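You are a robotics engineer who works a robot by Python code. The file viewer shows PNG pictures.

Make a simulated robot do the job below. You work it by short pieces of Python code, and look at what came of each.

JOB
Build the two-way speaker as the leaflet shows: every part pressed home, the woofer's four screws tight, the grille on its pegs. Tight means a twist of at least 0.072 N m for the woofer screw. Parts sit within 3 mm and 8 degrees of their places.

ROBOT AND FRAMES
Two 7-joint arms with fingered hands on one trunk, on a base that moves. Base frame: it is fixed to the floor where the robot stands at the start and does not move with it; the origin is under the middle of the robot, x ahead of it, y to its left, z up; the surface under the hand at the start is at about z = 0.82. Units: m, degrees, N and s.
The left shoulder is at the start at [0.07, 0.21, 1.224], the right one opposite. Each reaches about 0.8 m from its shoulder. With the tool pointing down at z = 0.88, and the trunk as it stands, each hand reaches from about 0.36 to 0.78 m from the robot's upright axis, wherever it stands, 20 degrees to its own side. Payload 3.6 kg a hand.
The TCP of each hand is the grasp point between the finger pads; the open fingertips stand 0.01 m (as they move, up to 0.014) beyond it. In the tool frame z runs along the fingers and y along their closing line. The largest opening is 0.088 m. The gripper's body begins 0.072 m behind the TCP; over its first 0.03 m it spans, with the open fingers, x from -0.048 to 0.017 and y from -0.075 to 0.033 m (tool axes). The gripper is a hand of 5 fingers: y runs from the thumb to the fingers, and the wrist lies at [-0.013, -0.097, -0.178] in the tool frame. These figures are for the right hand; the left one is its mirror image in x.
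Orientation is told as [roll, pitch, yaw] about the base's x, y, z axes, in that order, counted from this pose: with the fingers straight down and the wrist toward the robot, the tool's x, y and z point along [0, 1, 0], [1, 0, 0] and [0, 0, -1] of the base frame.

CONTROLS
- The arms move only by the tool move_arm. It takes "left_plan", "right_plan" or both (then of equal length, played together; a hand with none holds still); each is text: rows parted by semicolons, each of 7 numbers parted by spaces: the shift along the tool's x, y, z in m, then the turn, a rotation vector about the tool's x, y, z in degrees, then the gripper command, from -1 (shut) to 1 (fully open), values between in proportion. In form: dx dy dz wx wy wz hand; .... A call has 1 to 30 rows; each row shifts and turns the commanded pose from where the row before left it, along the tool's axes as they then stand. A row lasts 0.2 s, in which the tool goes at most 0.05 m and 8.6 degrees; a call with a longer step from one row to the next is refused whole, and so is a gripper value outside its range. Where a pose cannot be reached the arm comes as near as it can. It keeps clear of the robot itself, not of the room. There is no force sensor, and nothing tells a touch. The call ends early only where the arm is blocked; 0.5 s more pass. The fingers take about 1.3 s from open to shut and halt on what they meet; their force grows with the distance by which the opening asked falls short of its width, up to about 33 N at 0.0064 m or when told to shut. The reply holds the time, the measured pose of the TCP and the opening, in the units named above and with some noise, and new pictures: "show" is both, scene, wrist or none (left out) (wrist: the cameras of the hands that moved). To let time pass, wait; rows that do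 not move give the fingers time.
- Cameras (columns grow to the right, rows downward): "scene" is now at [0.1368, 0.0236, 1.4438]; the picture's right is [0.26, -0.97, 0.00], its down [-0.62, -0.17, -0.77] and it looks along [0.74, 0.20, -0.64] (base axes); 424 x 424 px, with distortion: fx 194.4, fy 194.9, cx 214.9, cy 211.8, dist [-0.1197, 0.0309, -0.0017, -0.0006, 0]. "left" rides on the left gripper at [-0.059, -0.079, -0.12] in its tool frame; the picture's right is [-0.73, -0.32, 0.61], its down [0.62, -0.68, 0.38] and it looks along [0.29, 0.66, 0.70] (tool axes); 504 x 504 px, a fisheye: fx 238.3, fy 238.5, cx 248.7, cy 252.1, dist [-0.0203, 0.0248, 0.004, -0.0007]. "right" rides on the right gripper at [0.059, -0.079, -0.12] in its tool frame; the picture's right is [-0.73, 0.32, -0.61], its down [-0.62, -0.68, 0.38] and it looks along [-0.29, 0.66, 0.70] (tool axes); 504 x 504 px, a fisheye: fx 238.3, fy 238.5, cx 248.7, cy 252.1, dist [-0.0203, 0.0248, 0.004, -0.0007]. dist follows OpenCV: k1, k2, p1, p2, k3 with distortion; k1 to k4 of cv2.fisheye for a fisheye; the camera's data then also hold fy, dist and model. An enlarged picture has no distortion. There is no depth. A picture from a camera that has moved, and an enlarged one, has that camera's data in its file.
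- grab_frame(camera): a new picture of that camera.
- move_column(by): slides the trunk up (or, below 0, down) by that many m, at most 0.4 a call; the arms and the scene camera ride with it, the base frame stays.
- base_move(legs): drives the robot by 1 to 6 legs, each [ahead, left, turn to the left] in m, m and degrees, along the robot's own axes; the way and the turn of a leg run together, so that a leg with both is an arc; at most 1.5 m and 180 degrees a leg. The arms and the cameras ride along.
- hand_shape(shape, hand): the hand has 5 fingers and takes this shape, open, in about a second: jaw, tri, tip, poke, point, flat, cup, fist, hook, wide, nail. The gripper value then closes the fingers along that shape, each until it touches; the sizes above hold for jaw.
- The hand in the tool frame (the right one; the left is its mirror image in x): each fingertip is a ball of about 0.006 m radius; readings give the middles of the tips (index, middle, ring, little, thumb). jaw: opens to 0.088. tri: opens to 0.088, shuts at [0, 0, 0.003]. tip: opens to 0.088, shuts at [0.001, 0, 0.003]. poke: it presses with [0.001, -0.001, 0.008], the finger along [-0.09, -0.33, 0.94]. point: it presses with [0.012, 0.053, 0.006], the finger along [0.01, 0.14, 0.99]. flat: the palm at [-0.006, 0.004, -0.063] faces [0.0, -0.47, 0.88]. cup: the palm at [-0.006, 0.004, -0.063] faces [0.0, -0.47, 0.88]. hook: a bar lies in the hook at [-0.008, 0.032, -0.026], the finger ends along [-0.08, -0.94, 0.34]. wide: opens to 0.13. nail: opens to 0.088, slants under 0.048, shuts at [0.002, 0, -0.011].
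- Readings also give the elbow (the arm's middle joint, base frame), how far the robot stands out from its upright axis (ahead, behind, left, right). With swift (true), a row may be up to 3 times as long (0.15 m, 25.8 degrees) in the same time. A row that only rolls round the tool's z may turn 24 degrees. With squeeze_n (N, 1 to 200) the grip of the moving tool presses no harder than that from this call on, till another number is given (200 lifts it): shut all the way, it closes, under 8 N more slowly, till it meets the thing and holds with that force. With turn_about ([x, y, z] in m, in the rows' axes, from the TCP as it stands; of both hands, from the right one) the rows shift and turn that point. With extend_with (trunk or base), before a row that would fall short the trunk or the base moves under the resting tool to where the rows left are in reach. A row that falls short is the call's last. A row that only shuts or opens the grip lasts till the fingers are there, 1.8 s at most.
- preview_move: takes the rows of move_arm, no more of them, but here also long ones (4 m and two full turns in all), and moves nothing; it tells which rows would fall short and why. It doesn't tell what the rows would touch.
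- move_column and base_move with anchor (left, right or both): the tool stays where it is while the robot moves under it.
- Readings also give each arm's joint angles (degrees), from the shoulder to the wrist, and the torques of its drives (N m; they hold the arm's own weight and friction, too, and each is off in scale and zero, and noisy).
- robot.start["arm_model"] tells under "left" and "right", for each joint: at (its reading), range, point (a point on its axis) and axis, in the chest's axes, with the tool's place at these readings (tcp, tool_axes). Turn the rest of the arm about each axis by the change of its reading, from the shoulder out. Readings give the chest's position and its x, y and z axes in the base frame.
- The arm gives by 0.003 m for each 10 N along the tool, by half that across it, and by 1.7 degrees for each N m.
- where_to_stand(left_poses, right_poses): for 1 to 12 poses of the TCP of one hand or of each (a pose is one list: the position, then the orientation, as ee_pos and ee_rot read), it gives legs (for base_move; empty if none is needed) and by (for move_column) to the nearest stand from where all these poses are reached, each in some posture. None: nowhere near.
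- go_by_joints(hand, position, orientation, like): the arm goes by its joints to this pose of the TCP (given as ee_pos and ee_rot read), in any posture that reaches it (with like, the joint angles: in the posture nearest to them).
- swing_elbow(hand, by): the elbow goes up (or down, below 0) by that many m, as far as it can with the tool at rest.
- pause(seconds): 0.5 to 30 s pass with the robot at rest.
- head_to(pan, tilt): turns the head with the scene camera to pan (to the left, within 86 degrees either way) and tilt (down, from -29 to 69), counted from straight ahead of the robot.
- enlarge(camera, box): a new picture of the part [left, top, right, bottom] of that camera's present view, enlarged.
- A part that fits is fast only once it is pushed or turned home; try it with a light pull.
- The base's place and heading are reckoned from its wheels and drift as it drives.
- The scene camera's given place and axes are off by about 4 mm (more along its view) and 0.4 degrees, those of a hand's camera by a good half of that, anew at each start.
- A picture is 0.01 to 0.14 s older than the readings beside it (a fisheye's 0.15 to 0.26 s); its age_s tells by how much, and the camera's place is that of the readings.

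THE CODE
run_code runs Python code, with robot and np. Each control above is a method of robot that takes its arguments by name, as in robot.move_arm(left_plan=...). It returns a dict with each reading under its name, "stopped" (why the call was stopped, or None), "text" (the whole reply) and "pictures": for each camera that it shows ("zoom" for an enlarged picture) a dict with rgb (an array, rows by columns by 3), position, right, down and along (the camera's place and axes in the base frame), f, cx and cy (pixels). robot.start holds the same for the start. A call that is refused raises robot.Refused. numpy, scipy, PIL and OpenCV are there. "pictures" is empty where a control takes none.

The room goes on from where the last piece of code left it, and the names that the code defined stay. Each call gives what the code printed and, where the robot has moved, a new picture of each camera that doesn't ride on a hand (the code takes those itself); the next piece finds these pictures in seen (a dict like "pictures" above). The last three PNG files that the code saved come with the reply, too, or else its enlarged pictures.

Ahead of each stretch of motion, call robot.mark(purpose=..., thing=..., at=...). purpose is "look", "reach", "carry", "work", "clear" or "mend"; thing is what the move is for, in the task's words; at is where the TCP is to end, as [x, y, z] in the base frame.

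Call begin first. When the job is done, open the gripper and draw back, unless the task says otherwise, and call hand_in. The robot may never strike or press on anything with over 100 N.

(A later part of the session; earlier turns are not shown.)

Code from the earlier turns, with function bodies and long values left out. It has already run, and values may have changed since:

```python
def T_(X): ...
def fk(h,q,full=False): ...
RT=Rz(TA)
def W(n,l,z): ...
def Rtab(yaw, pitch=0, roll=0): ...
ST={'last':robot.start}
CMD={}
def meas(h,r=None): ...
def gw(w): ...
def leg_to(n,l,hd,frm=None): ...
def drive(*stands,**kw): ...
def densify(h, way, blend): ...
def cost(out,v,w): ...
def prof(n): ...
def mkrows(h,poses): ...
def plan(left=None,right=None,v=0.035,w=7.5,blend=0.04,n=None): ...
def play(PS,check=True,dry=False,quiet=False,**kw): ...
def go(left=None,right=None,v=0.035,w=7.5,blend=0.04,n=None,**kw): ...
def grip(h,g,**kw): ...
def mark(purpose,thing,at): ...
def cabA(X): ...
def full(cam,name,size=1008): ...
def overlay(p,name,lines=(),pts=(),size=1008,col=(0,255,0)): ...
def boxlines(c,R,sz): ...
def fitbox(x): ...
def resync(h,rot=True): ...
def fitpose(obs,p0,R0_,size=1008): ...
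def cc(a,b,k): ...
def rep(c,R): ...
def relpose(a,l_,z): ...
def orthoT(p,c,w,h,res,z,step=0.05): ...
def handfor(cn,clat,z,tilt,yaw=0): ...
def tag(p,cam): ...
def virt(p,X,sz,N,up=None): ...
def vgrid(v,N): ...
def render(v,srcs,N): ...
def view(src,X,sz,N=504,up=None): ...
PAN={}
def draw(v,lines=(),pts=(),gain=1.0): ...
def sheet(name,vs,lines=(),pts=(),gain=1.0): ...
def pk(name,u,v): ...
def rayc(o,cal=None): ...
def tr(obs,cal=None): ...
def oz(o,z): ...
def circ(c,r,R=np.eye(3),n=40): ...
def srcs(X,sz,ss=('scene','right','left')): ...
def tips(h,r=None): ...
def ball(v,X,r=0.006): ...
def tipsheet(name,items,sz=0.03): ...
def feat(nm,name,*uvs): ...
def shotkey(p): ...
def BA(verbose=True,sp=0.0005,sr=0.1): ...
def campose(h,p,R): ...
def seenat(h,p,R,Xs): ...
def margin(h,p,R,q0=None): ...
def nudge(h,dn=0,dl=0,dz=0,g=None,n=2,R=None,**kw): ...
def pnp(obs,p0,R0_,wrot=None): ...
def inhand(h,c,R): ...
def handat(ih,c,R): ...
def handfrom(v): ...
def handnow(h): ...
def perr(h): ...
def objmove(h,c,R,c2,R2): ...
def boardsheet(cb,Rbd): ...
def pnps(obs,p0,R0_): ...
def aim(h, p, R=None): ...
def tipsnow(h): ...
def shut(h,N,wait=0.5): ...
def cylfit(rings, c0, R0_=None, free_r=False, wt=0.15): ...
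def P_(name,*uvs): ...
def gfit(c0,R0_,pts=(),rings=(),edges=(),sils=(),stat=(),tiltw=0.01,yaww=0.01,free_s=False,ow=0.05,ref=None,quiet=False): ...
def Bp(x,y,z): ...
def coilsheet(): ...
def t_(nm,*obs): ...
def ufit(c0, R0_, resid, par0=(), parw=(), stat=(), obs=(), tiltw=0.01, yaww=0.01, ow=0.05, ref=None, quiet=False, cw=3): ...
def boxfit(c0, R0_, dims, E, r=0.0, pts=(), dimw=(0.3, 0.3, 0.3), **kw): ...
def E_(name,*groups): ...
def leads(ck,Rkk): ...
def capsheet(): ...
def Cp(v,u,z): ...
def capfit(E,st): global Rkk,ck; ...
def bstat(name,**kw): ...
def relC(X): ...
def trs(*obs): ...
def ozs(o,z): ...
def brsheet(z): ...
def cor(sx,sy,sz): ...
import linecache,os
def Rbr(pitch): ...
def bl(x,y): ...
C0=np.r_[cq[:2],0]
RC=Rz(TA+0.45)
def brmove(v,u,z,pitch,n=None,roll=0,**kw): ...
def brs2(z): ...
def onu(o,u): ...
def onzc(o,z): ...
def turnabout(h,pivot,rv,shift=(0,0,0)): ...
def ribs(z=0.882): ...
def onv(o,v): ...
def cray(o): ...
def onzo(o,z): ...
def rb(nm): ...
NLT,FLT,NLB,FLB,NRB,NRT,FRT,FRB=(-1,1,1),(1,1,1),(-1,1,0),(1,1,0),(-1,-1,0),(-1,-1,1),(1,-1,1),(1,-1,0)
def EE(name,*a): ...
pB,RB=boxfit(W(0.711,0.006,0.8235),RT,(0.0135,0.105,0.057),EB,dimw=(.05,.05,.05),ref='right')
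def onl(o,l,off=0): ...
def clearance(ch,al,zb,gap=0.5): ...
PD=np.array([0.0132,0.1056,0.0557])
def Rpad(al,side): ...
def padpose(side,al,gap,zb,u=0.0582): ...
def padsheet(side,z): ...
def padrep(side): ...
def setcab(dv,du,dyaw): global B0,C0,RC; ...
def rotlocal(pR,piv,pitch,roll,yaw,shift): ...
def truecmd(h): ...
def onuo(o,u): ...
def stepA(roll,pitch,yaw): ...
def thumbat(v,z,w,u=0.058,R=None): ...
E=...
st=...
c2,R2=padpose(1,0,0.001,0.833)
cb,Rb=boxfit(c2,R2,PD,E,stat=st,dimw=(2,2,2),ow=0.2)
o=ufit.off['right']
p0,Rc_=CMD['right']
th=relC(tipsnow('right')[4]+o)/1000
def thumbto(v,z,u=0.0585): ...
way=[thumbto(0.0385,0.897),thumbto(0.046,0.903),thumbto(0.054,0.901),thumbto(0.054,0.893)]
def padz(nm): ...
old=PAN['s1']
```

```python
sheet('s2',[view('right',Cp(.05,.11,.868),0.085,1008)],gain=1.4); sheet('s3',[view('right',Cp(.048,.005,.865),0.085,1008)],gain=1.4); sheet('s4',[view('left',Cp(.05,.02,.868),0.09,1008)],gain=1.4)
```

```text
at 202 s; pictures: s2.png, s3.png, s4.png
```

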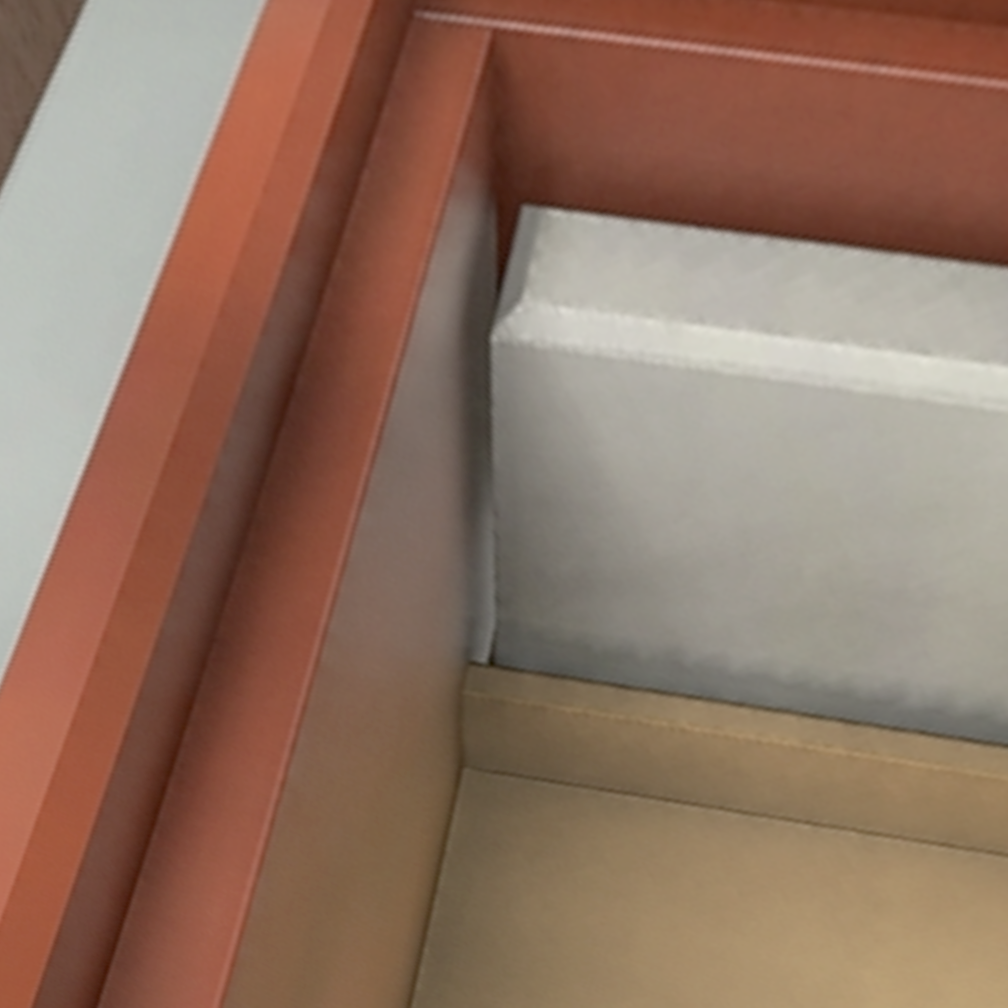

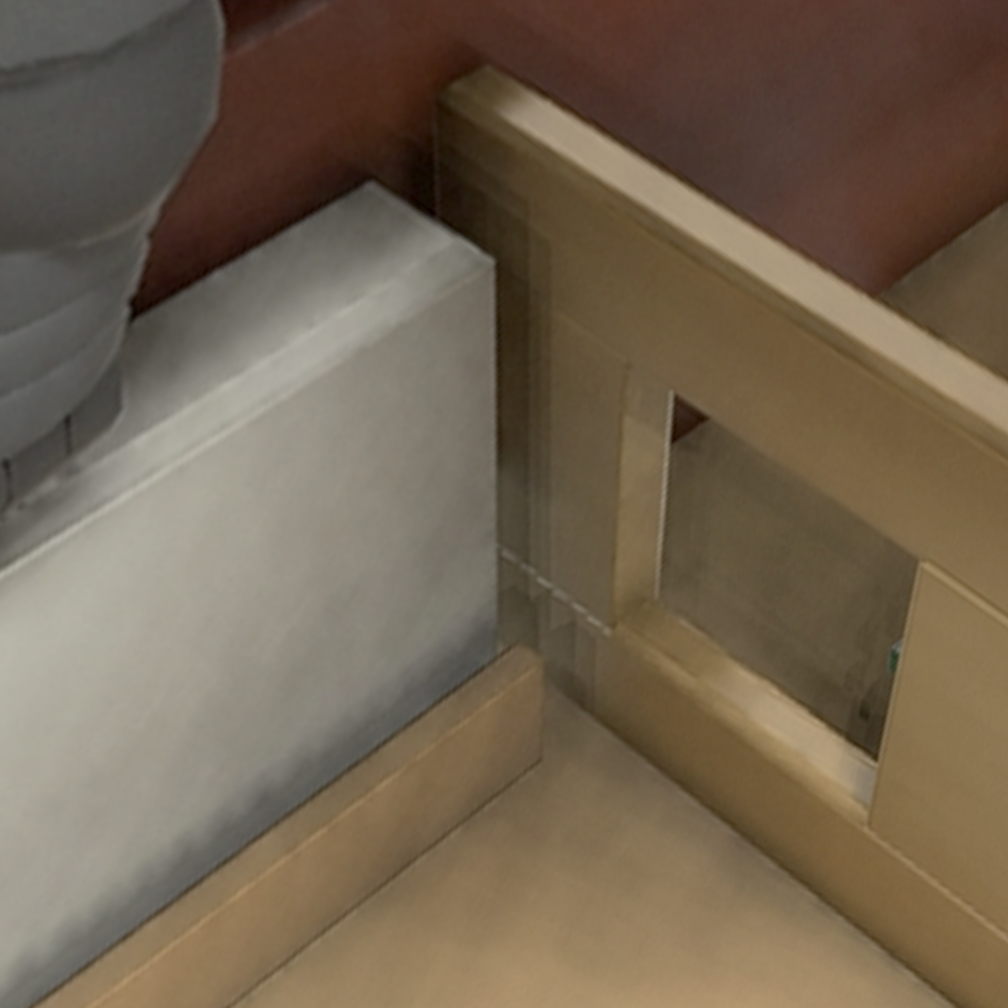

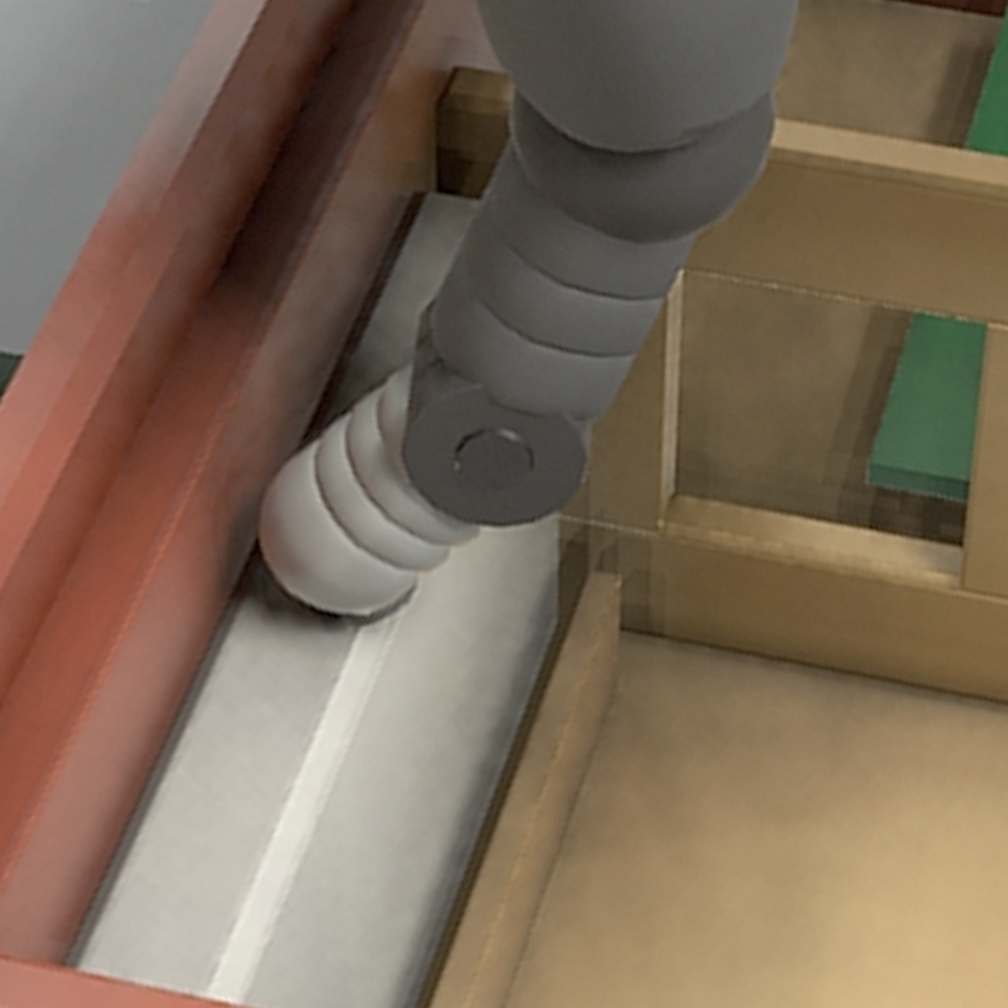

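```python
c2,R2=padpose(1,0,0.001,0.833)
E=EE('s2',(NLT,(491,340)),((-1,1,None),(496,660)),((-1,None,1),(1007,411)))+EE('s3',(NRT,(496,264)),((-1,-1,None),(498,640)),((-1,None,1),(0,575)))+EE('s4',((-1,None,1),(393,625)),((-1,None,1),(245,1000)),((-1,-1,None),(556,560)))
st=[(pk('s2',492,30),Cp(.063,.1135,.907)),(pk('s2',463,767),Cp(.043,.1135,.8305)),(pk('s3',541,760),Cp(.0433,.0042,.8305)),(pk('s3',438,97),Cp(.062,-.0023,.8935)),(pk('s4',437,98),Cp(.062,-.0023,.8935)),(pk('s4',868,463),Bp(.024,.042,0))]
cb,Rb=boxfit(c2,R2,PD,E,stat=st,dimw=(2,2,2),ow=0.05,tiltw=0.2); print(ufit.res.round(1)); padrep(1)
def onvo(o,v):
    c,d=rayc(o); c=RC.T@(c+ufit.off[o[0]['cam']]-C0); d=RC.T@d; return ((c+d*(v-c[0])/d[0])*1000).round(1)
print('ledge corner',onvo(pk('s2',492,30),.063),'rail foot',onvo(pk('s2',463,767),.043),onvo(pk('s3',541,760),.043))
print('pad',[onvo(pk('s2',491,340),v) for v in (.0475,.049)],[onvo(pk('s3',496,264),v) for v in (.0475,.049)])
print('brace R: top',onuo(pk('s3',438,97),-.0023),onuo(pk('s3',1007,470),-.0023),'floor',onuo(pk('s3',595,715),-.0023),onuo(pk('s3',935,1000),-.0023))
print('brace L: top',onuo(pk('s4',437,98),-.0023),onuo(pk('s4',1007,186),-.0023),'floor',onuo(pk('s4',620,630),-.0023),onuo(pk('s4',1007,700),-.0023))
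```

```text
centre [0.5299 0.2743 0.8343] rpy [-0.12 -0.03 -0.19] par [ 13.2  105.62  55.7 ] rms 0.24 max 0.56 {'right': [-0.4, 0.3, -0.5], 'left': [0.3, -2.6, -2.1]}
[ 0.  -0.1 -0.  -0.  -0.   0.1  0.   0.1  0.2  0.1  0.1 -0.1 -0.1  0.5 -0.   0.5 -0.   0.2  0.  -0.1  0.1 -0.1 -0.6 -0.3 -0.5  0.2  0.3 -0.3 -0.  -0.3  0.3]
outer-left-bottom [ 60.9 110.9 834.2]
outer-right-bottom [ 61.5   5.3 834.4]
inner-left-bottom [ 47.7 110.8 834.2]
inner-right-bottom [ 48.3   5.2 834.4]
ledge corner [ 63.  113.8 906. ] rail foot [ 43.  113.3 830.4] [ 43.    4.4 831.2]
pad [array([ 47.5, 111. , 890.1]), array([ 49. , 111.3, 888.3])] [array([ 47.5,   5.9, 890.8]), array([ 49. ,   4.5, 889. ])]
brace R: top [ 62.8  -2.3 893.8] [  6.5  -2.3 893.2] floor [ 42.5  -2.3 832.6] [  1.1  -2.3 831.1]
brace L: top [ 61.7  -2.3 894. ] [ 10.7  -2.3 895. ] floor [ 43.7  -2.3 831.9] [  5.4  -2.3 832.6]
at 202 s; pictures: none, as the robot has not moved
```

```python
def force(h,t0,t1=None,at=None):
    r=ST['last']; q=np.array(r[h+'_joint angles']); pp,RR,pts,axs=fk(h,q,True); t1=np.array(r[h+'_joint torques'] if t1 is None else t1)
    P=pp if at is None else pp+RR@np.array(at)
    J=np.cross(axs,P-pts); w=np.array([1/1.2,1/1.2,1/.8,1/.8,1/.25,1/.25,1/.15]); F=np.linalg.lstsq(J*w[:,None],(t1-t0)*w,rcond=None)[0]
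    return F.round(1),(t1-t0-J@F).round(2)
t0=np.array([11.04,0.47,3.91,-1.29,-0.6,-0.38,0.08])
print(force('right',t0,at=[0,-.037,.003])); print(force('right',t0,[9.73,1.17,2.19,-0.81,0.32,0.1,-0.18],at=[0,-.037,.003]))
print(ST['last']['right_fingertips'])
```

```text
(array([  2.7,   0.3, -15.2]), array([ 0.13,  0.18,  0.25, -0.13,  0.02,  0.07, -0.06]))
(array([-1. , -0.8, -5.7]), array([ 1.24,  0.47,  0.17, -0.09,  0.08,  0.19, -0.1 ]))
[[0.008, 0.0344, 0.0033], [-0.0075, 0.0357, 0.0027], [-0.0212, -0.0061, -0.047], [-0.0306, -0.0067, -0.052], [-0.0001, -0.0368, 0.0016]]
at 202 s; pictures: none, as the robot has not moved
```

```python
p0,Rc_=CMD['right']
go(right=[(p0+RC@np.array([0.003,0,-0.001]),Rc_,None),(p0+RC@np.array([0.0055,0,-0.0055]),Rc_,None)],n=3,blend=0.001)
padz('s1'); print([relC(x+ufit.off['right']) for x in tipsnow('right')][4],ST['last']['right_fingertips'][4],force('right',t0,at=[0,-.037,.003]))
```

```text
right T [0.564  0.2715 0.9164] err mm [-5.7 -1.3 12.6] deg [0.2 1.7 0.1] w 0.0615 q [  79   -8 -115   89   16  -81  121] elb [ 0.43 -0.04  1.15]
[ 51.8  57.8 898. ] [-0.0002, -0.0385, 0.0019] (array([  4.5,   0.7, -27.2]), array([ 0.76,  0.06, -0.15,  0.02, -0.02,  0.13, -0.1 ]))
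at 203 s; pictures: scene, s1.png
```

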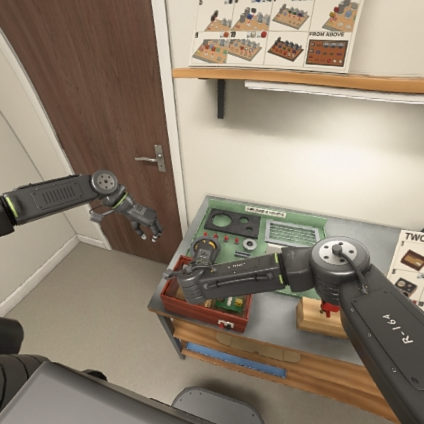

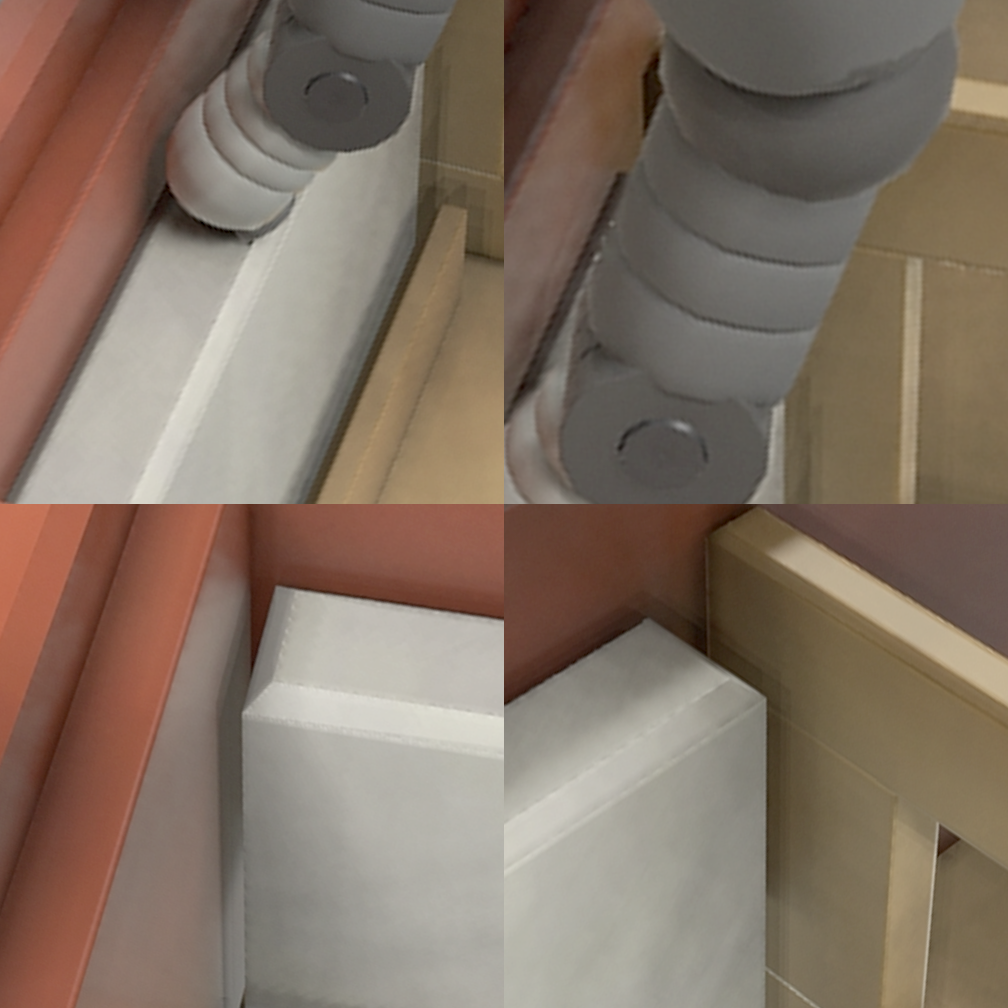

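```python
for nm,uvs,z in (('pad inner top',[(393,625),(245,1000)],.889),('pad outer top',[(413,195),(75,966)],.889),('pad/rail boundary',[(557,625),(420,1000)],.8435),('ridge',[(596,573),(432,1007)],.8455),('rail inner top',[(612,640),(465,1007)],.8435),('rail foot',[(620,665),(503,1007)],.831),('ledge',[(400,30),(100,700)],.907)):
    print(nm,[onzo(pk('s4',*uv),z) for uv in uvs])
print(relC(rayc(pk('s4',500,500))[0]),relC(rayc(pk('s2',500,500))[0]))
print([f for f in os.listdir('.') if f.endswith('.png')])
```

```text
pad inner top [array([ 48.4,  57. , 889. ]), array([ 47.9,  96.3, 889. ])]
pad outer top [array([ 61.7,   5.4, 889. ]), array([ 60.8,  96.5, 889. ])]
pad/rail boundary [array([ 47. ,   9.8, 843.5]), array([ 46.8,  56.9, 843.5])]
ridge [array([ 44.8,   4.1, 845.5]), array([ 45.1,  59. , 845.5])]
rail inner top [array([ 41.6,  10.4, 843.5]), array([ 42.9,  56.7, 843.5])]
rail foot [array([ 42.8,   1.5, 831. ]), array([ 42.4,  45.9, 831. ])]
ledge [array([ 62.6,   5.5, 907. ]), array([ 61. ,  86.7, 907. ])]
[ -21.   278.5 1122.5] [-43.   92.7 999.1]
['o3.png', 's3.png', 'a1.png', 'z6.png', 's5.png', 'h3.png', 'a5.png', 't.png', 'a3.png', 's7.png', 'a2.png', 's6.png', 'a.png', 'y1.png', 's4.png', 'ov2.png', 'h1.png', 'c.png', 'd2.png', 'a6.png', 's8.png', 's2.png', 'y3.png', 'z3.png', 'z1.png', 'h2.png', 's1.png', 'o1.png', 'z.png', 'y2.png', 'b2.png', 'a4.png', 'z4.png', 'z5.png', 'left.png', 'o2.png', 'd1.png', 'z2.png', 'b3.png', 'o.png', 'b1.png', 'ov.png', 'b.png', 'right.png']
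at 203 s; pictures: none, as the robot has not moved
```

```python
p0,Rc_=CMD['right']
go(right=[(p0+RC@np.array([0.0035,0,0]),Rc_,None),(p0+RC@np.array([0.0048,0,-0.0055]),Rc_,None)],n=4,blend=0.0005)
padz('s1'); print([relC(x+ufit.off['right']) for x in tipsnow('right')][4],ST['last']['right_fingertips'][4],force('right',t0,at=[0,-.037,.003]))
```

```text
right T [0.5644 0.2719 0.9159] err mm [-10.1  -0.8  17.6] deg [0.3 2.4 0.4] w 0.0613 q [  74   -6 -110   88   12  -81  115] elb [ 0.42 -0.05  1.13]
[ 52.4  57.8 898.8] [-0.0002, -0.0385, 0.0019] (array([  8.1,   0.7, -34.4]), array([ 0.21,  0.45, -0.33,  0.34, -0.14,  0.13, -0.12]))
at 204 s; pictures: scene, s1.png
```

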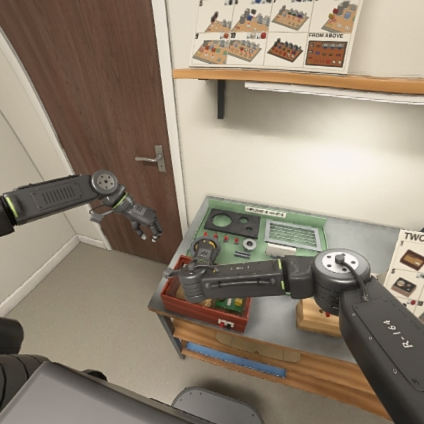

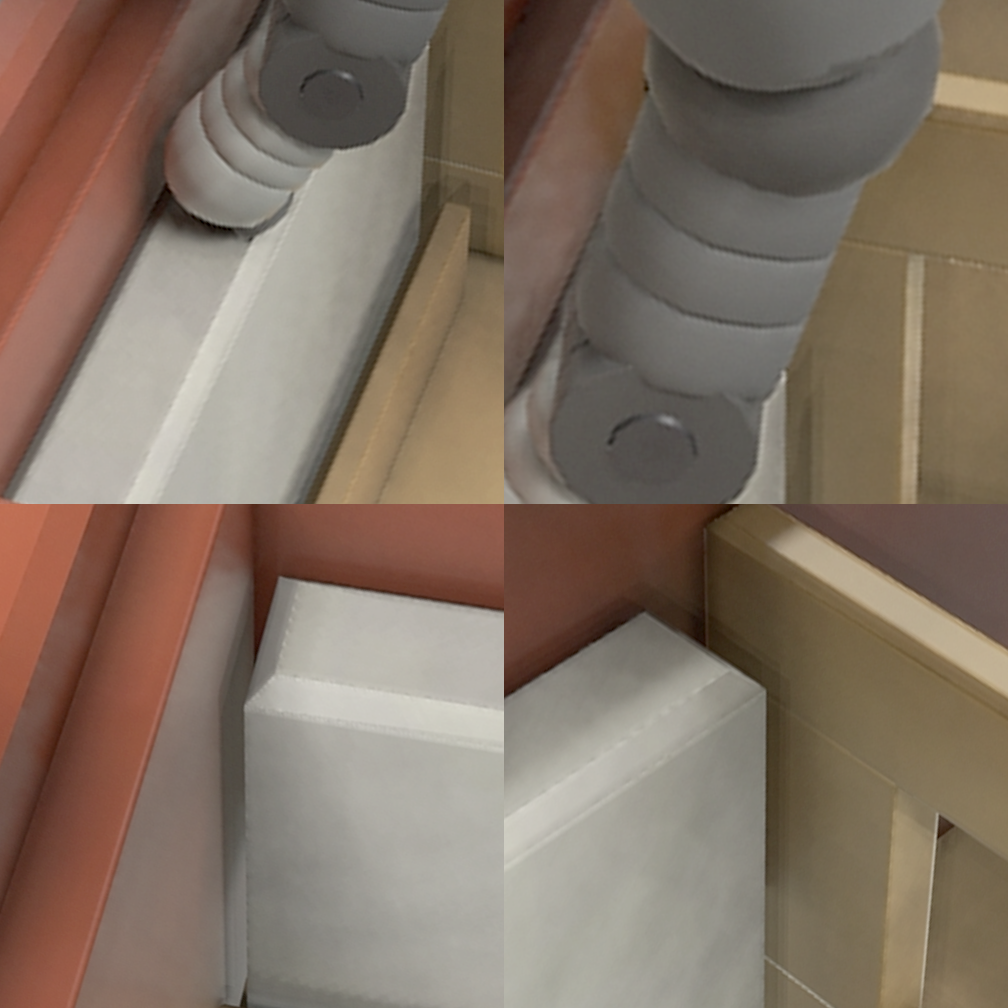

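```python
pm,Rm=meas('right'); p0,Rc_=CMD['right']
mark('clear','damping pad',pm+[0,0,0.08])
w0=(pm+np.array([0,0,0.003]),Rc_,None)
w1=(pm+W(-0.004,0,0.05),Rtab(2,20,9),gw(0.05))
w2=(W(0.62,0.15,0.99),Rtab(1,8,6),gw(0.035))
w3=(W(0.7075,0.006,0.925),Rtab(0,0,3),gw(0.028))
play(plan(right=[w0,w1,w2,w3]),dry=True)
go(right=[w0],n=3,quiet=True)
mark('reach','damping pad',W(0.709,0.006,0.881))
go(right=[w1,w2,w3])
X=W(0.709,0.006,0.875)
sheet('s1',[view('right',X,0.15,1008)],gain=1.2); sheet('s2',[view('left',X+[0,0,.005],0.14,1008)],gain=1.2); sheet('s3',[view('scene',Cp(0.0,0.0,0.88),0.30,1008)],gain=1.3)
```

```text
13 rows every row is in reach
right fingertips at the last pose, as now bent (base frame): [[0.713, 0.208, 0.921], [0.718, 0.194, 0.922], [0.682, 0.167, 0.971], [0.683, 0.157, 0.975], [0.645, 0.181, 0.923]]
right T [0.7071 0.004  0.9243] err mm [-0.4 -2.  -0.7] deg [ 0.2  0.1 -0.1] w 0.0276 q [  91   26 -114   81   57  -47   76] elb [ 0.43 -0.22  1.21]
at 208 s; pictures: scene, s1.png, s2.png, s3.png
```

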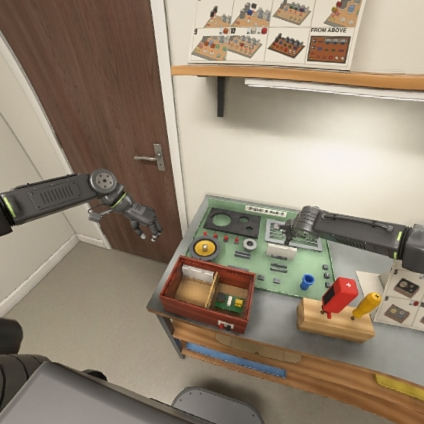

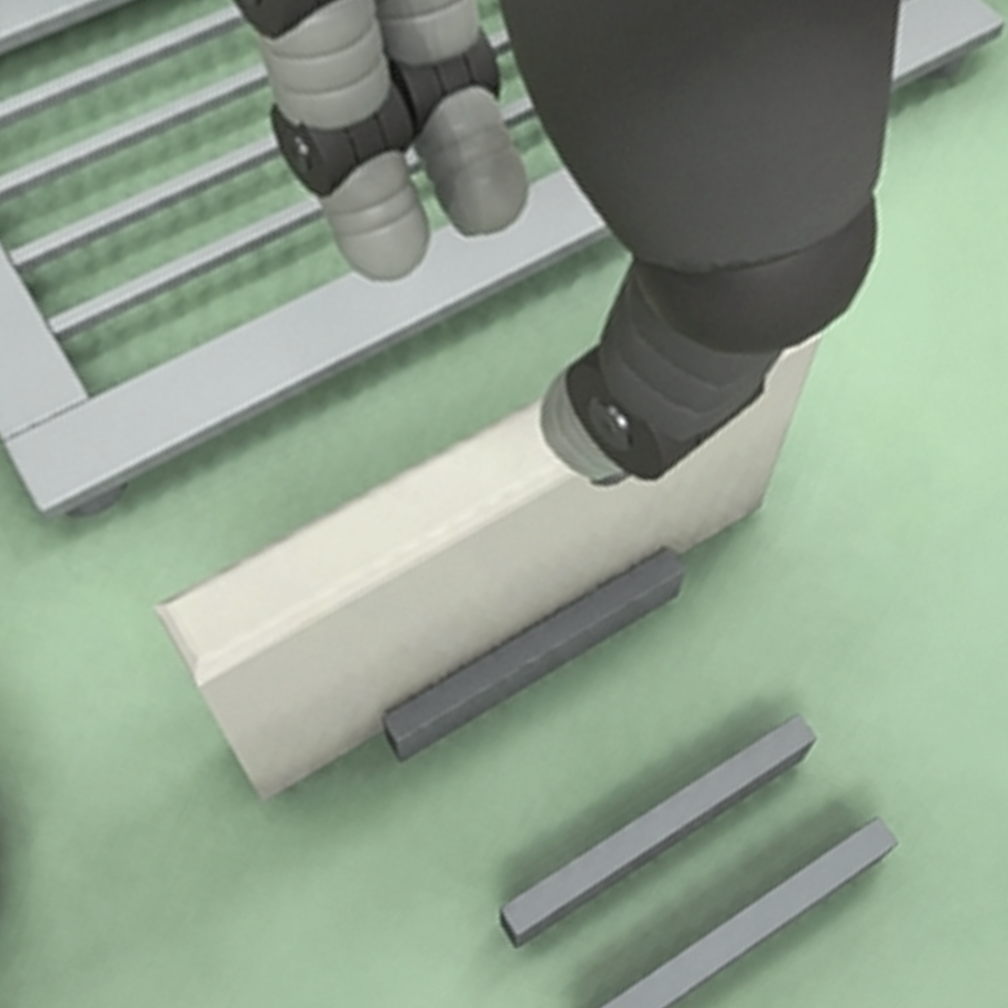

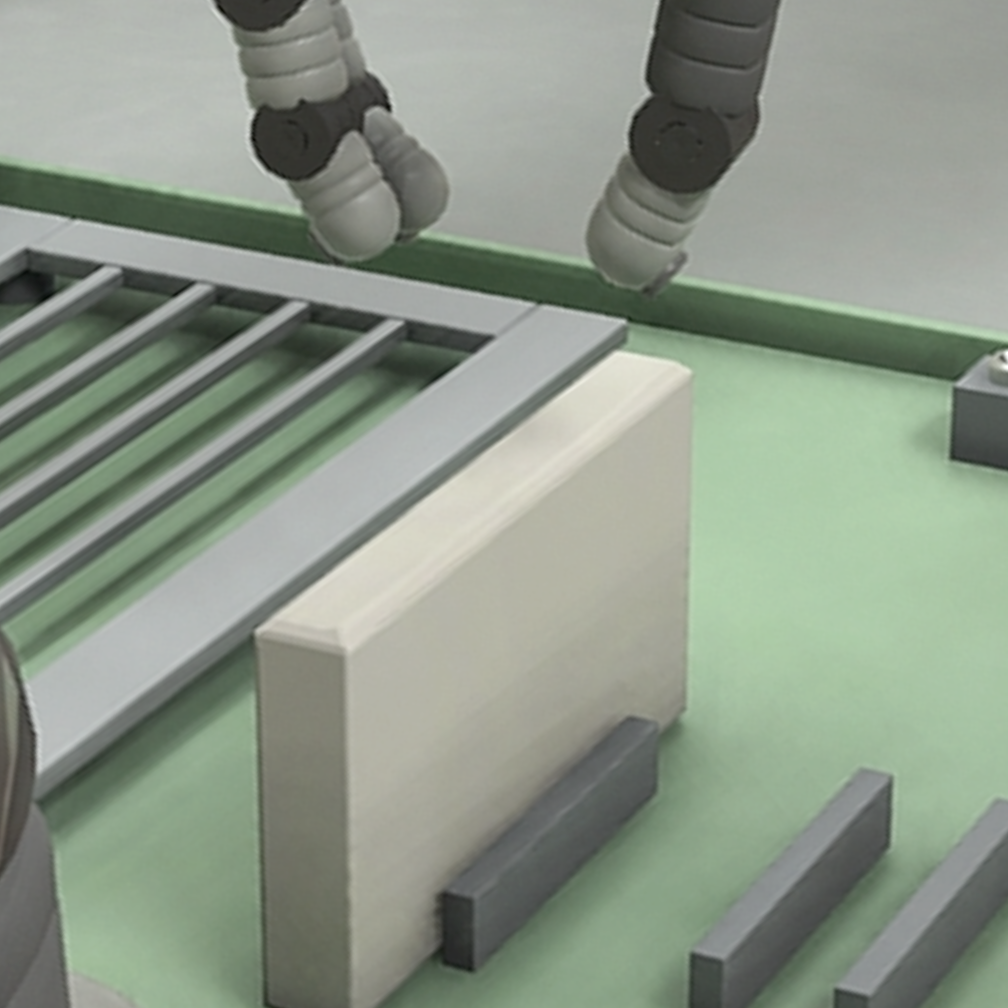

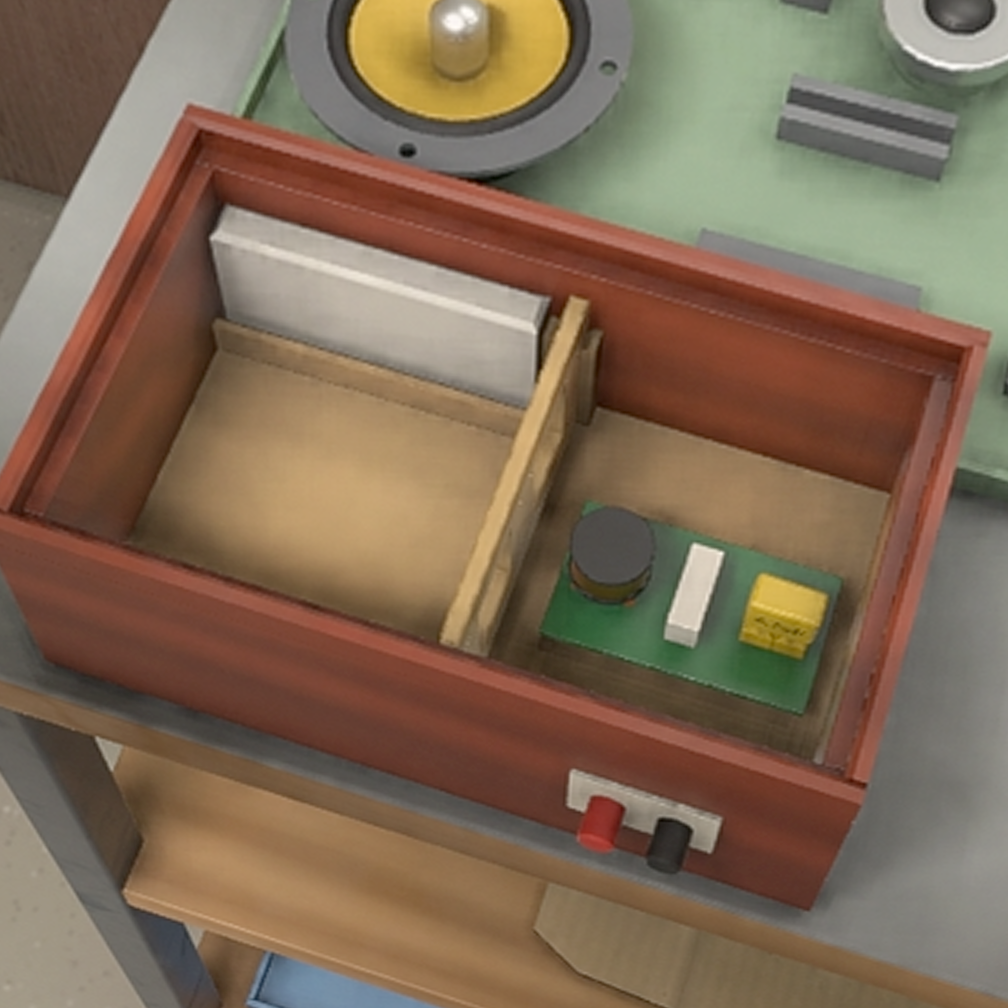

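```python
E=EE('s1',(FLT,(154,607)),(NLT,(200,686)),(NLB,(265,802)),(NRB,(762,508)),((-1,-1,None),(815,352)))+EE('s2',(FLT,(256,635)),(NLT,(345,653)),(NRT,(693,373)),(NRB,(685,708)),((1,1,None),(265,1000)),((-1,1,None),(352,1000)))
pB,RB=boxfit(pB,RT,PD,E,dimw=(.3,1,.05),ref='right',ow=0.1); print(ufit.res.round(1))
tp=tipsnow('right'); print([T_(x) for x in tp])
ol=ufit.off['left']
for nm,uv,i in (('idx',(357,215),0),('thumb',(635,240),4)): print(nm,onl(pk('s2',*uv),T_(tp[i])[1],ol))
def prev(h,way,**kw):
    PS=plan(**{h:way},v=0.1,w=20); rows=mkrows(h,PS[h]); pv=robot.preview_move(**{h+'_plan':';'.join(rows)},**kw); return pv['text'].split('\n')[0]
for roll in (3,9):
    base=[(W(0.62,0.12,1.0),Rtab(0,-10,roll),None),(W(0.44,0.275,0.975),Rtab(0,-22,roll),None),(W(0.44,0.275,0.892),Rtab(0,-22,roll),None),(W(0.425,0.275,0.925),Rtab(0,-26,roll),None),(W(0.385,0.275,0.905),Rtab(0,-26,roll),None)]
    for k in (2,3,5): print(roll,k,prev('right',base[:k]))
    print([margin('right',*b[:2]) for b in base[1:]])
```

```text
centre [0.7106 0.0041 0.8258] rpy [-0.37 -0.11  0.05] par [ 13.47 105.69  55.57] rms 0.13 max 0.27 {'right': [0.0, 0.0, -0.0], 'left': [-0.1, -2.6, 0.6]}
[-0.  -0.1 -0.   0.1  0.2  0.1  0.2 -0.   0.  -0.1  0.2 -0.1 -0.3  0.1  0.   0.1 -0.2 -0.1 -0.2  0.2  0.2  0.  -0.  -0.   0.  -0.1 -0.1]
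[array([0.7263, 0.0136, 0.9216]), array([ 0.727 , -0.0007,  0.9201]), array([ 0.701 , -0.0175,  0.9689]), array([ 0.7001, -0.0257,  0.9751]), array([0.6866, 0.0059, 0.9224])]
idx [725.5  13.6 923.1]
thumb [687.7   5.9 923.3]
3 2 every row is in reach
3 3 every row is in reach
3 5 every row is in reach
[(array([ 104.,  -10., -111.,   92.,   88.,  -67.,  106.]), np.float64(0.0001), array([ 0.43, -0.02,  1.28])), (array([  88.,  -10., -112.,   88.,   73.,  -69.,  107.]), np.float64(0.0001), array([ 0.43, -0.02,  1.2 ])), (array([  95.,  -10., -112.,   90.,   83.,  -68.,  106.]), np.float64(0.0001), array([ 0.43, -0.02,  1.23])), (array([  92.,  -12., -113.,   96.,   78.,  -68.,  114.]), np.float64(0.0001), array([ 0.43, -0.01,  1.22]))]
9 2 every row is in reach
9 3 every row is in reach
9 5 every row is in reach
[(array([ 102.,   -6., -109.,   97.,   82.,  -65.,  111.]), np.float64(0.0001), array([ 0.43, -0.04,  1.27])), (array([  86.,   -6., -110.,   92.,   67.,  -67.,  111.]), np.float64(0.0001), array([ 0.44, -0.04,  1.19])), (array([  92.,   -6., -110.,   95.,   77.,  -65.,  111.]), np.float64(0.0001), array([ 0.44, -0.04,  1.22])), (array([  90.,   -8., -111.,  100.,   72.,  -67.,  119.]), np.float64(0.0001), array([ 0.44, -0.03,  1.21]))]
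at 208 s; pictures: scene
```

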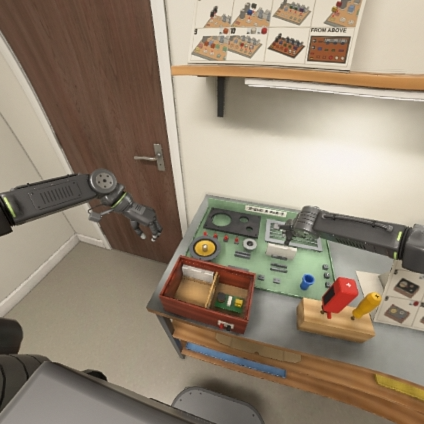

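```python
ph,Rh=handnow('right'); dcmd=CMD['right'][0]-ph; print(dcmd@RT)
tgt=W(0.7120,0.0041,0.8795)+dcmd*[1,1,0.5]
go(right=[(tgt,Rtab(0,0,3),gw(0.027))],n=4)
shut('right',6)
sheet('s1',[view('left',W(0.711,0.004,0.885),0.11,1008)],gain=1.2)
```

```text
[0.0003 0.0002 0.0008]
right T [0.7117 0.0034 0.8798] err mm [-0.6 -0.9 -0.1] deg [ 0.2  0.1 -0. ] w 0.0272 q [  86   24 -116   75   53  -43   78] elb [ 0.43 -0.2   1.19]
width 0.008 [[0.0083, 0.0099, 0.004], [-0.0075, 0.0097, 0.0031], [0.0007, -0.0133, 0.0034]]
at 212 s; pictures: scene, s1.png
```

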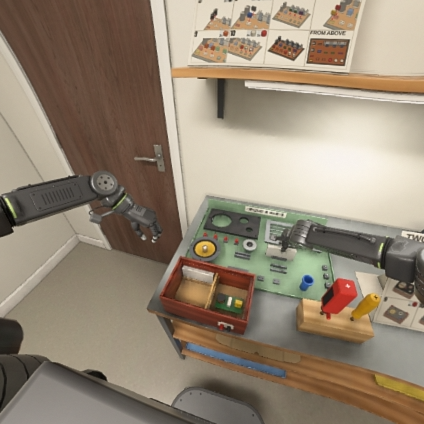

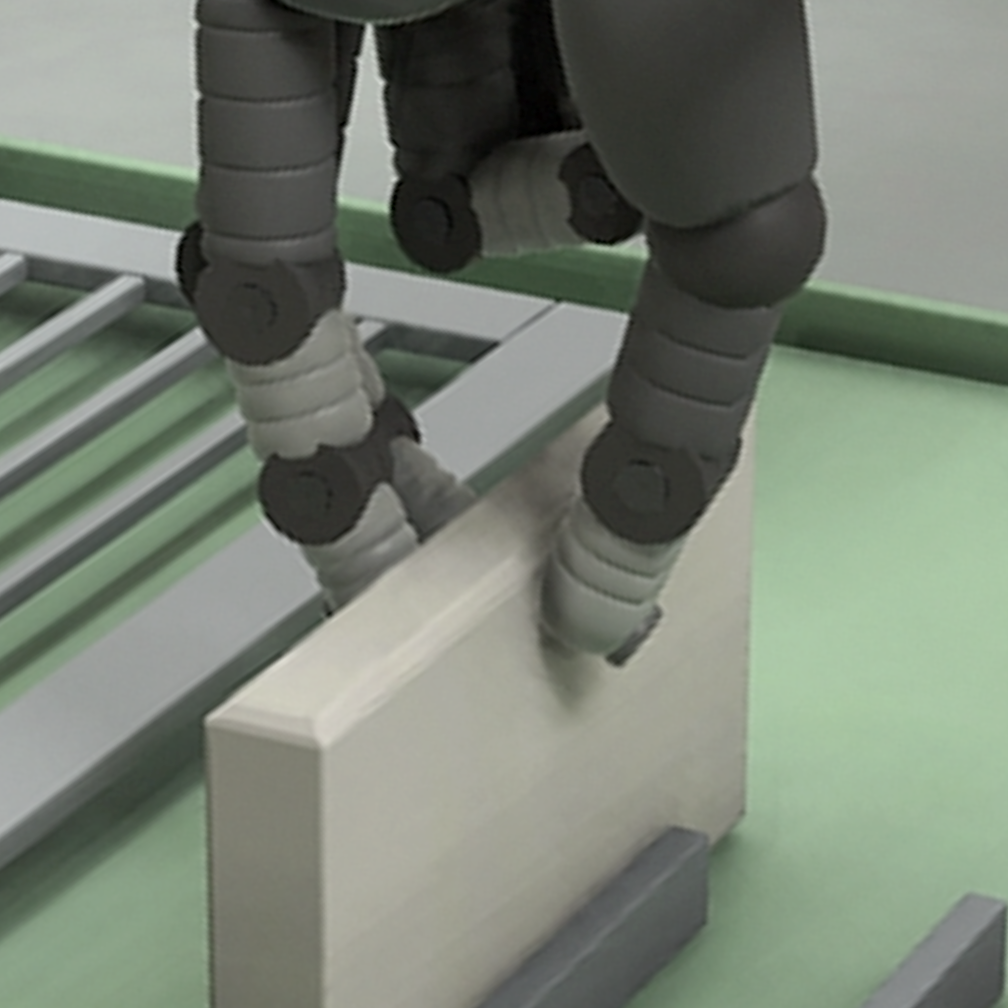

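```python
c2,R2=padpose(-1,22,0.006,0.918,u=0.0582)
p,R=objmove('right',pB,RB,c2,R2); print(T_(p))
p0,Rh=CMD['right']
way=[(p0+[0,0,0.045],Rh,None),(W(0.655,0.07,0.995),Rtab(0,-6,3),None),(p+W(0.01,-0.02,0.026),R,None),(p,R,None)]
mark('carry','damping pad',p+[0,0,-0.075])
go(right=way,blend=0.025)
padsheet(-1,0.91)
```

```text
[0.4464 0.275  0.9652]
right T [0.448  0.275  0.9629] err mm [ 1.5 -0.1 -2.3] deg [-0.1  0.4  0.1] w 0.0058 q [  93   -8 -103   92   77  -77  105] elb [ 0.44 -0.03  1.23]
at 215 s; pictures: scene, s1.png, s2.png, s3.png
```

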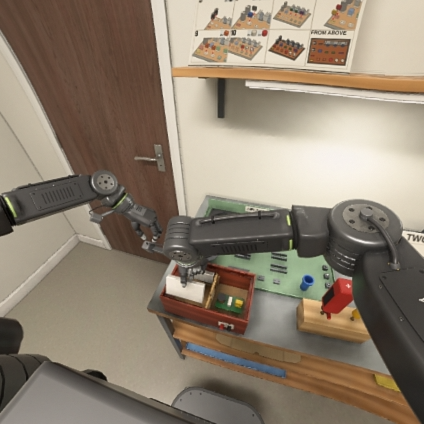

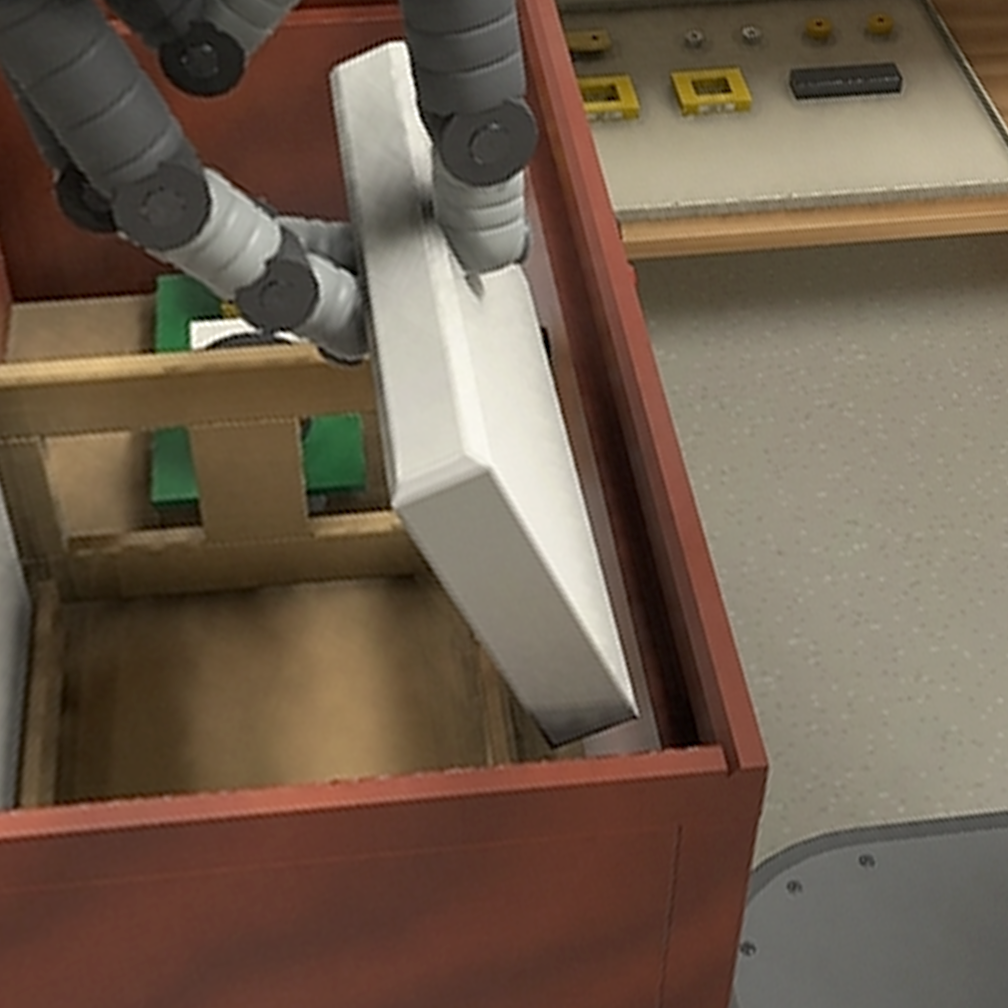

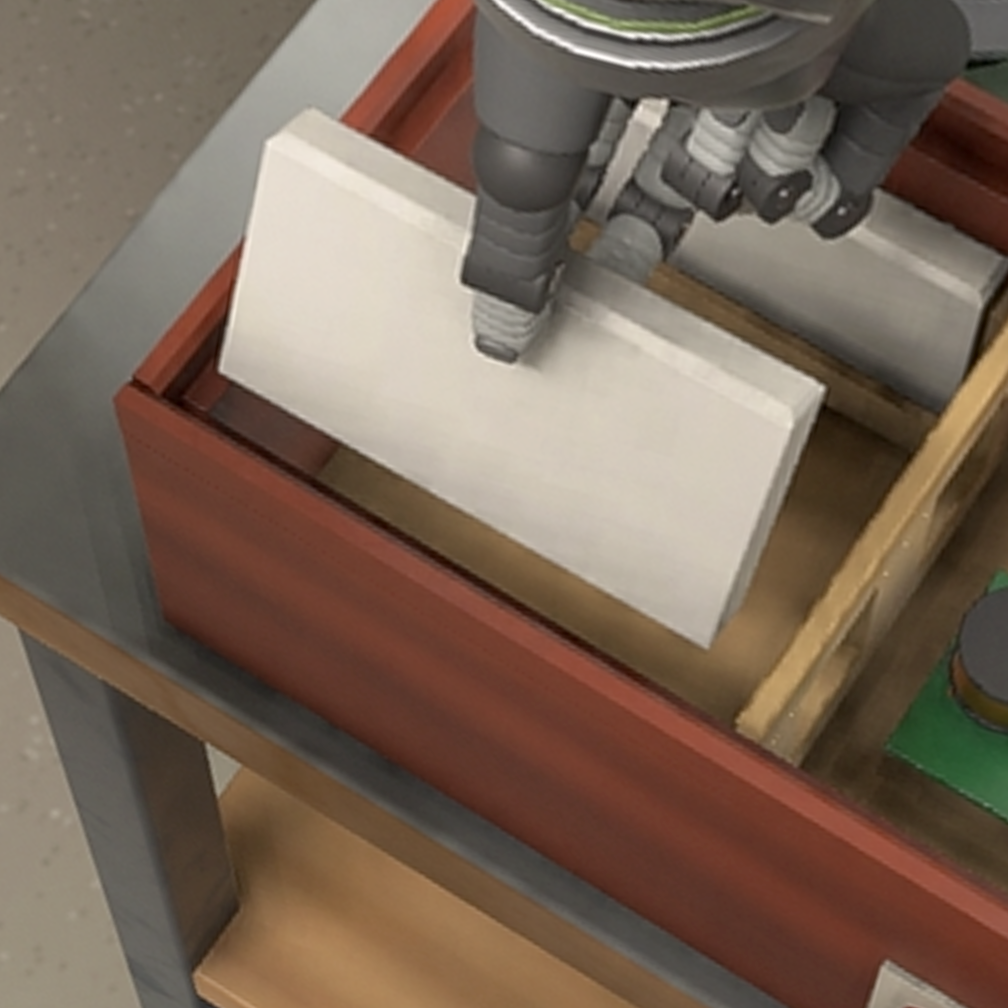

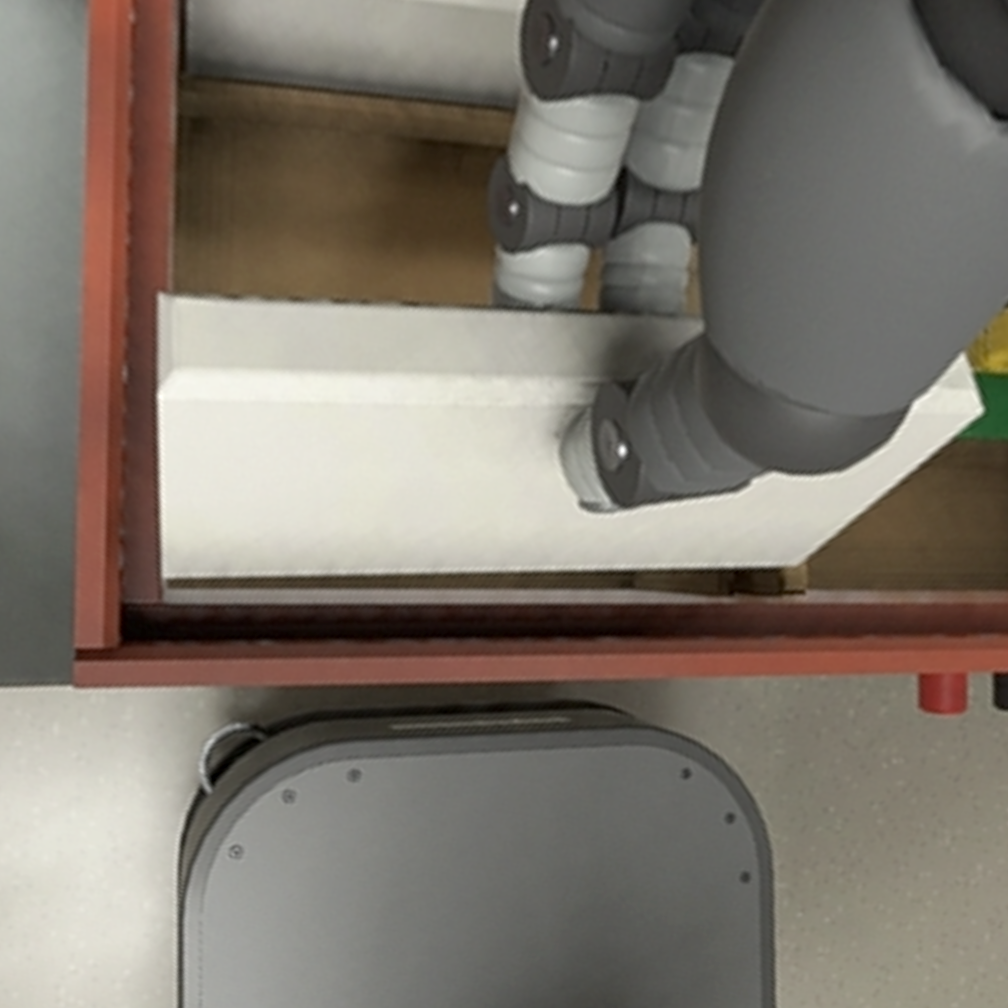

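```python
E=EE('s1',(FLT,(392,504)),(NLT,(491,467)),(FLB,(553,748)),(NLB,(638,716)),(FRT,(330,72)),((-1,None,0),(524,270)))+EE('s2',(NLT,(266,141)),(NLB,(219,372)),(NRB,(708,649)),(NRT,(795,427)),(FRT,(826,389)))+EE('s3',(FLT,(159,293)),(NLT,(160,398)),(NLB,(164,580)),(NRB,(800,567)),(NRT,(984,412)))
NLc=Cp(-.07475,.1255,.919)
st=bstat('s1',fl=(152,503),nl=(364,488),fr=(158,277))+bstat('s2',nl=(886,747))+[(pk('s1',767,766),NLc),(pk('s2',115,400),NLc),(pk('s3',74,687),NLc),(pk('s3',163,603),Cp(-.063,.1135,.907))]
cb,Rb=boxfit(c2,R2,PD,E,stat=st,dimw=(1,1,.2),ow=0.15); print(ufit.res.round(1)); padrep(-1)
print('near ledge edge R',[onzo(pk('s3',*q),.907) for q in ((163,603),(500,603),(1000,601))],'L',[onzo(pk('s1',*q),.907) for q in ((660,748),(556,300))])
tp=[x+ufit.off['right'] for x in tipsnow('right')]; print([(Rb.T@(x-cb)*1000).round(1) for x in tp])
for nm,uv,u in (('thumb',(484,228),.059),('IP',(487,145),.066),('prox',(470,20),.06)): print(nm,onuo(pk('s1',*uv),u))
```

```text
centre [0.4238 0.277  0.9151] rpy [ 0.53 22.52  1.07] par [ 13.36 106.42  55.84] rms 0.19 max 0.54 {'left': [-0.7, -0.1, 0.3], 'scene': [-0.0, 1.2, -1.6], 'right': [-0.5, 0.0, 1.2]}
[-0.1  0.1 -0.1  0.2 -0.1  0.2 -0.  -0.   0.  -0.  -0.   0.  -0.   0.1 -0.2  0.   0.1 -0.2 -0.1  0.1 -0.1 -0.  -0.   0.1  0.  -0.3  0.3 -0.1  0.1  0.3  0.1
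 -0.3 -0.2 -0.1  0.1  0.   0.   0.1 -0.1 -0.  -0.   0.1 -0.1  0.1 -0.2  0.2  0.2  0.   0.1 -0.5 -0.5  0.4  0.1  0.   0.  -0.1 -0.5 -0.2  0.2  0.5 -0.4  0.2
  0.1  0.1  0.1  0.1 -0.  -0.1  0.3  0. ]
outer-left-bottom [-58.9 112.5 918.1]
outer-right-bottom [-56.4   6.9 917.2]
inner-left-bottom [-46.7 112.8 913. ]
inner-right-bottom [-44.2   7.2 912.1]
near ledge edge R [array([-63. , 113.2, 907. ]), array([-63. ,  57.6, 907. ]), array([-62.8, -41.6, 907. ])] L [array([-63.3, 110.4, 907. ]), array([-63.1,  -0.4, 907. ])]
[array([12. ,  7.6, 50.4]), array([10.2, -7.4, 49.2]), array([ -2.9, -25. , 107.5]), array([ -2.4, -35.3, 111.2]), array([-11.4,   0.6,  50.6])]
thumb [-42.9  59.  967.2]
IP [-42.6  66.  985.8]
prox [ -41.1   60.  1001.5]
at 215 s; pictures: none, as the robot has not moved
```

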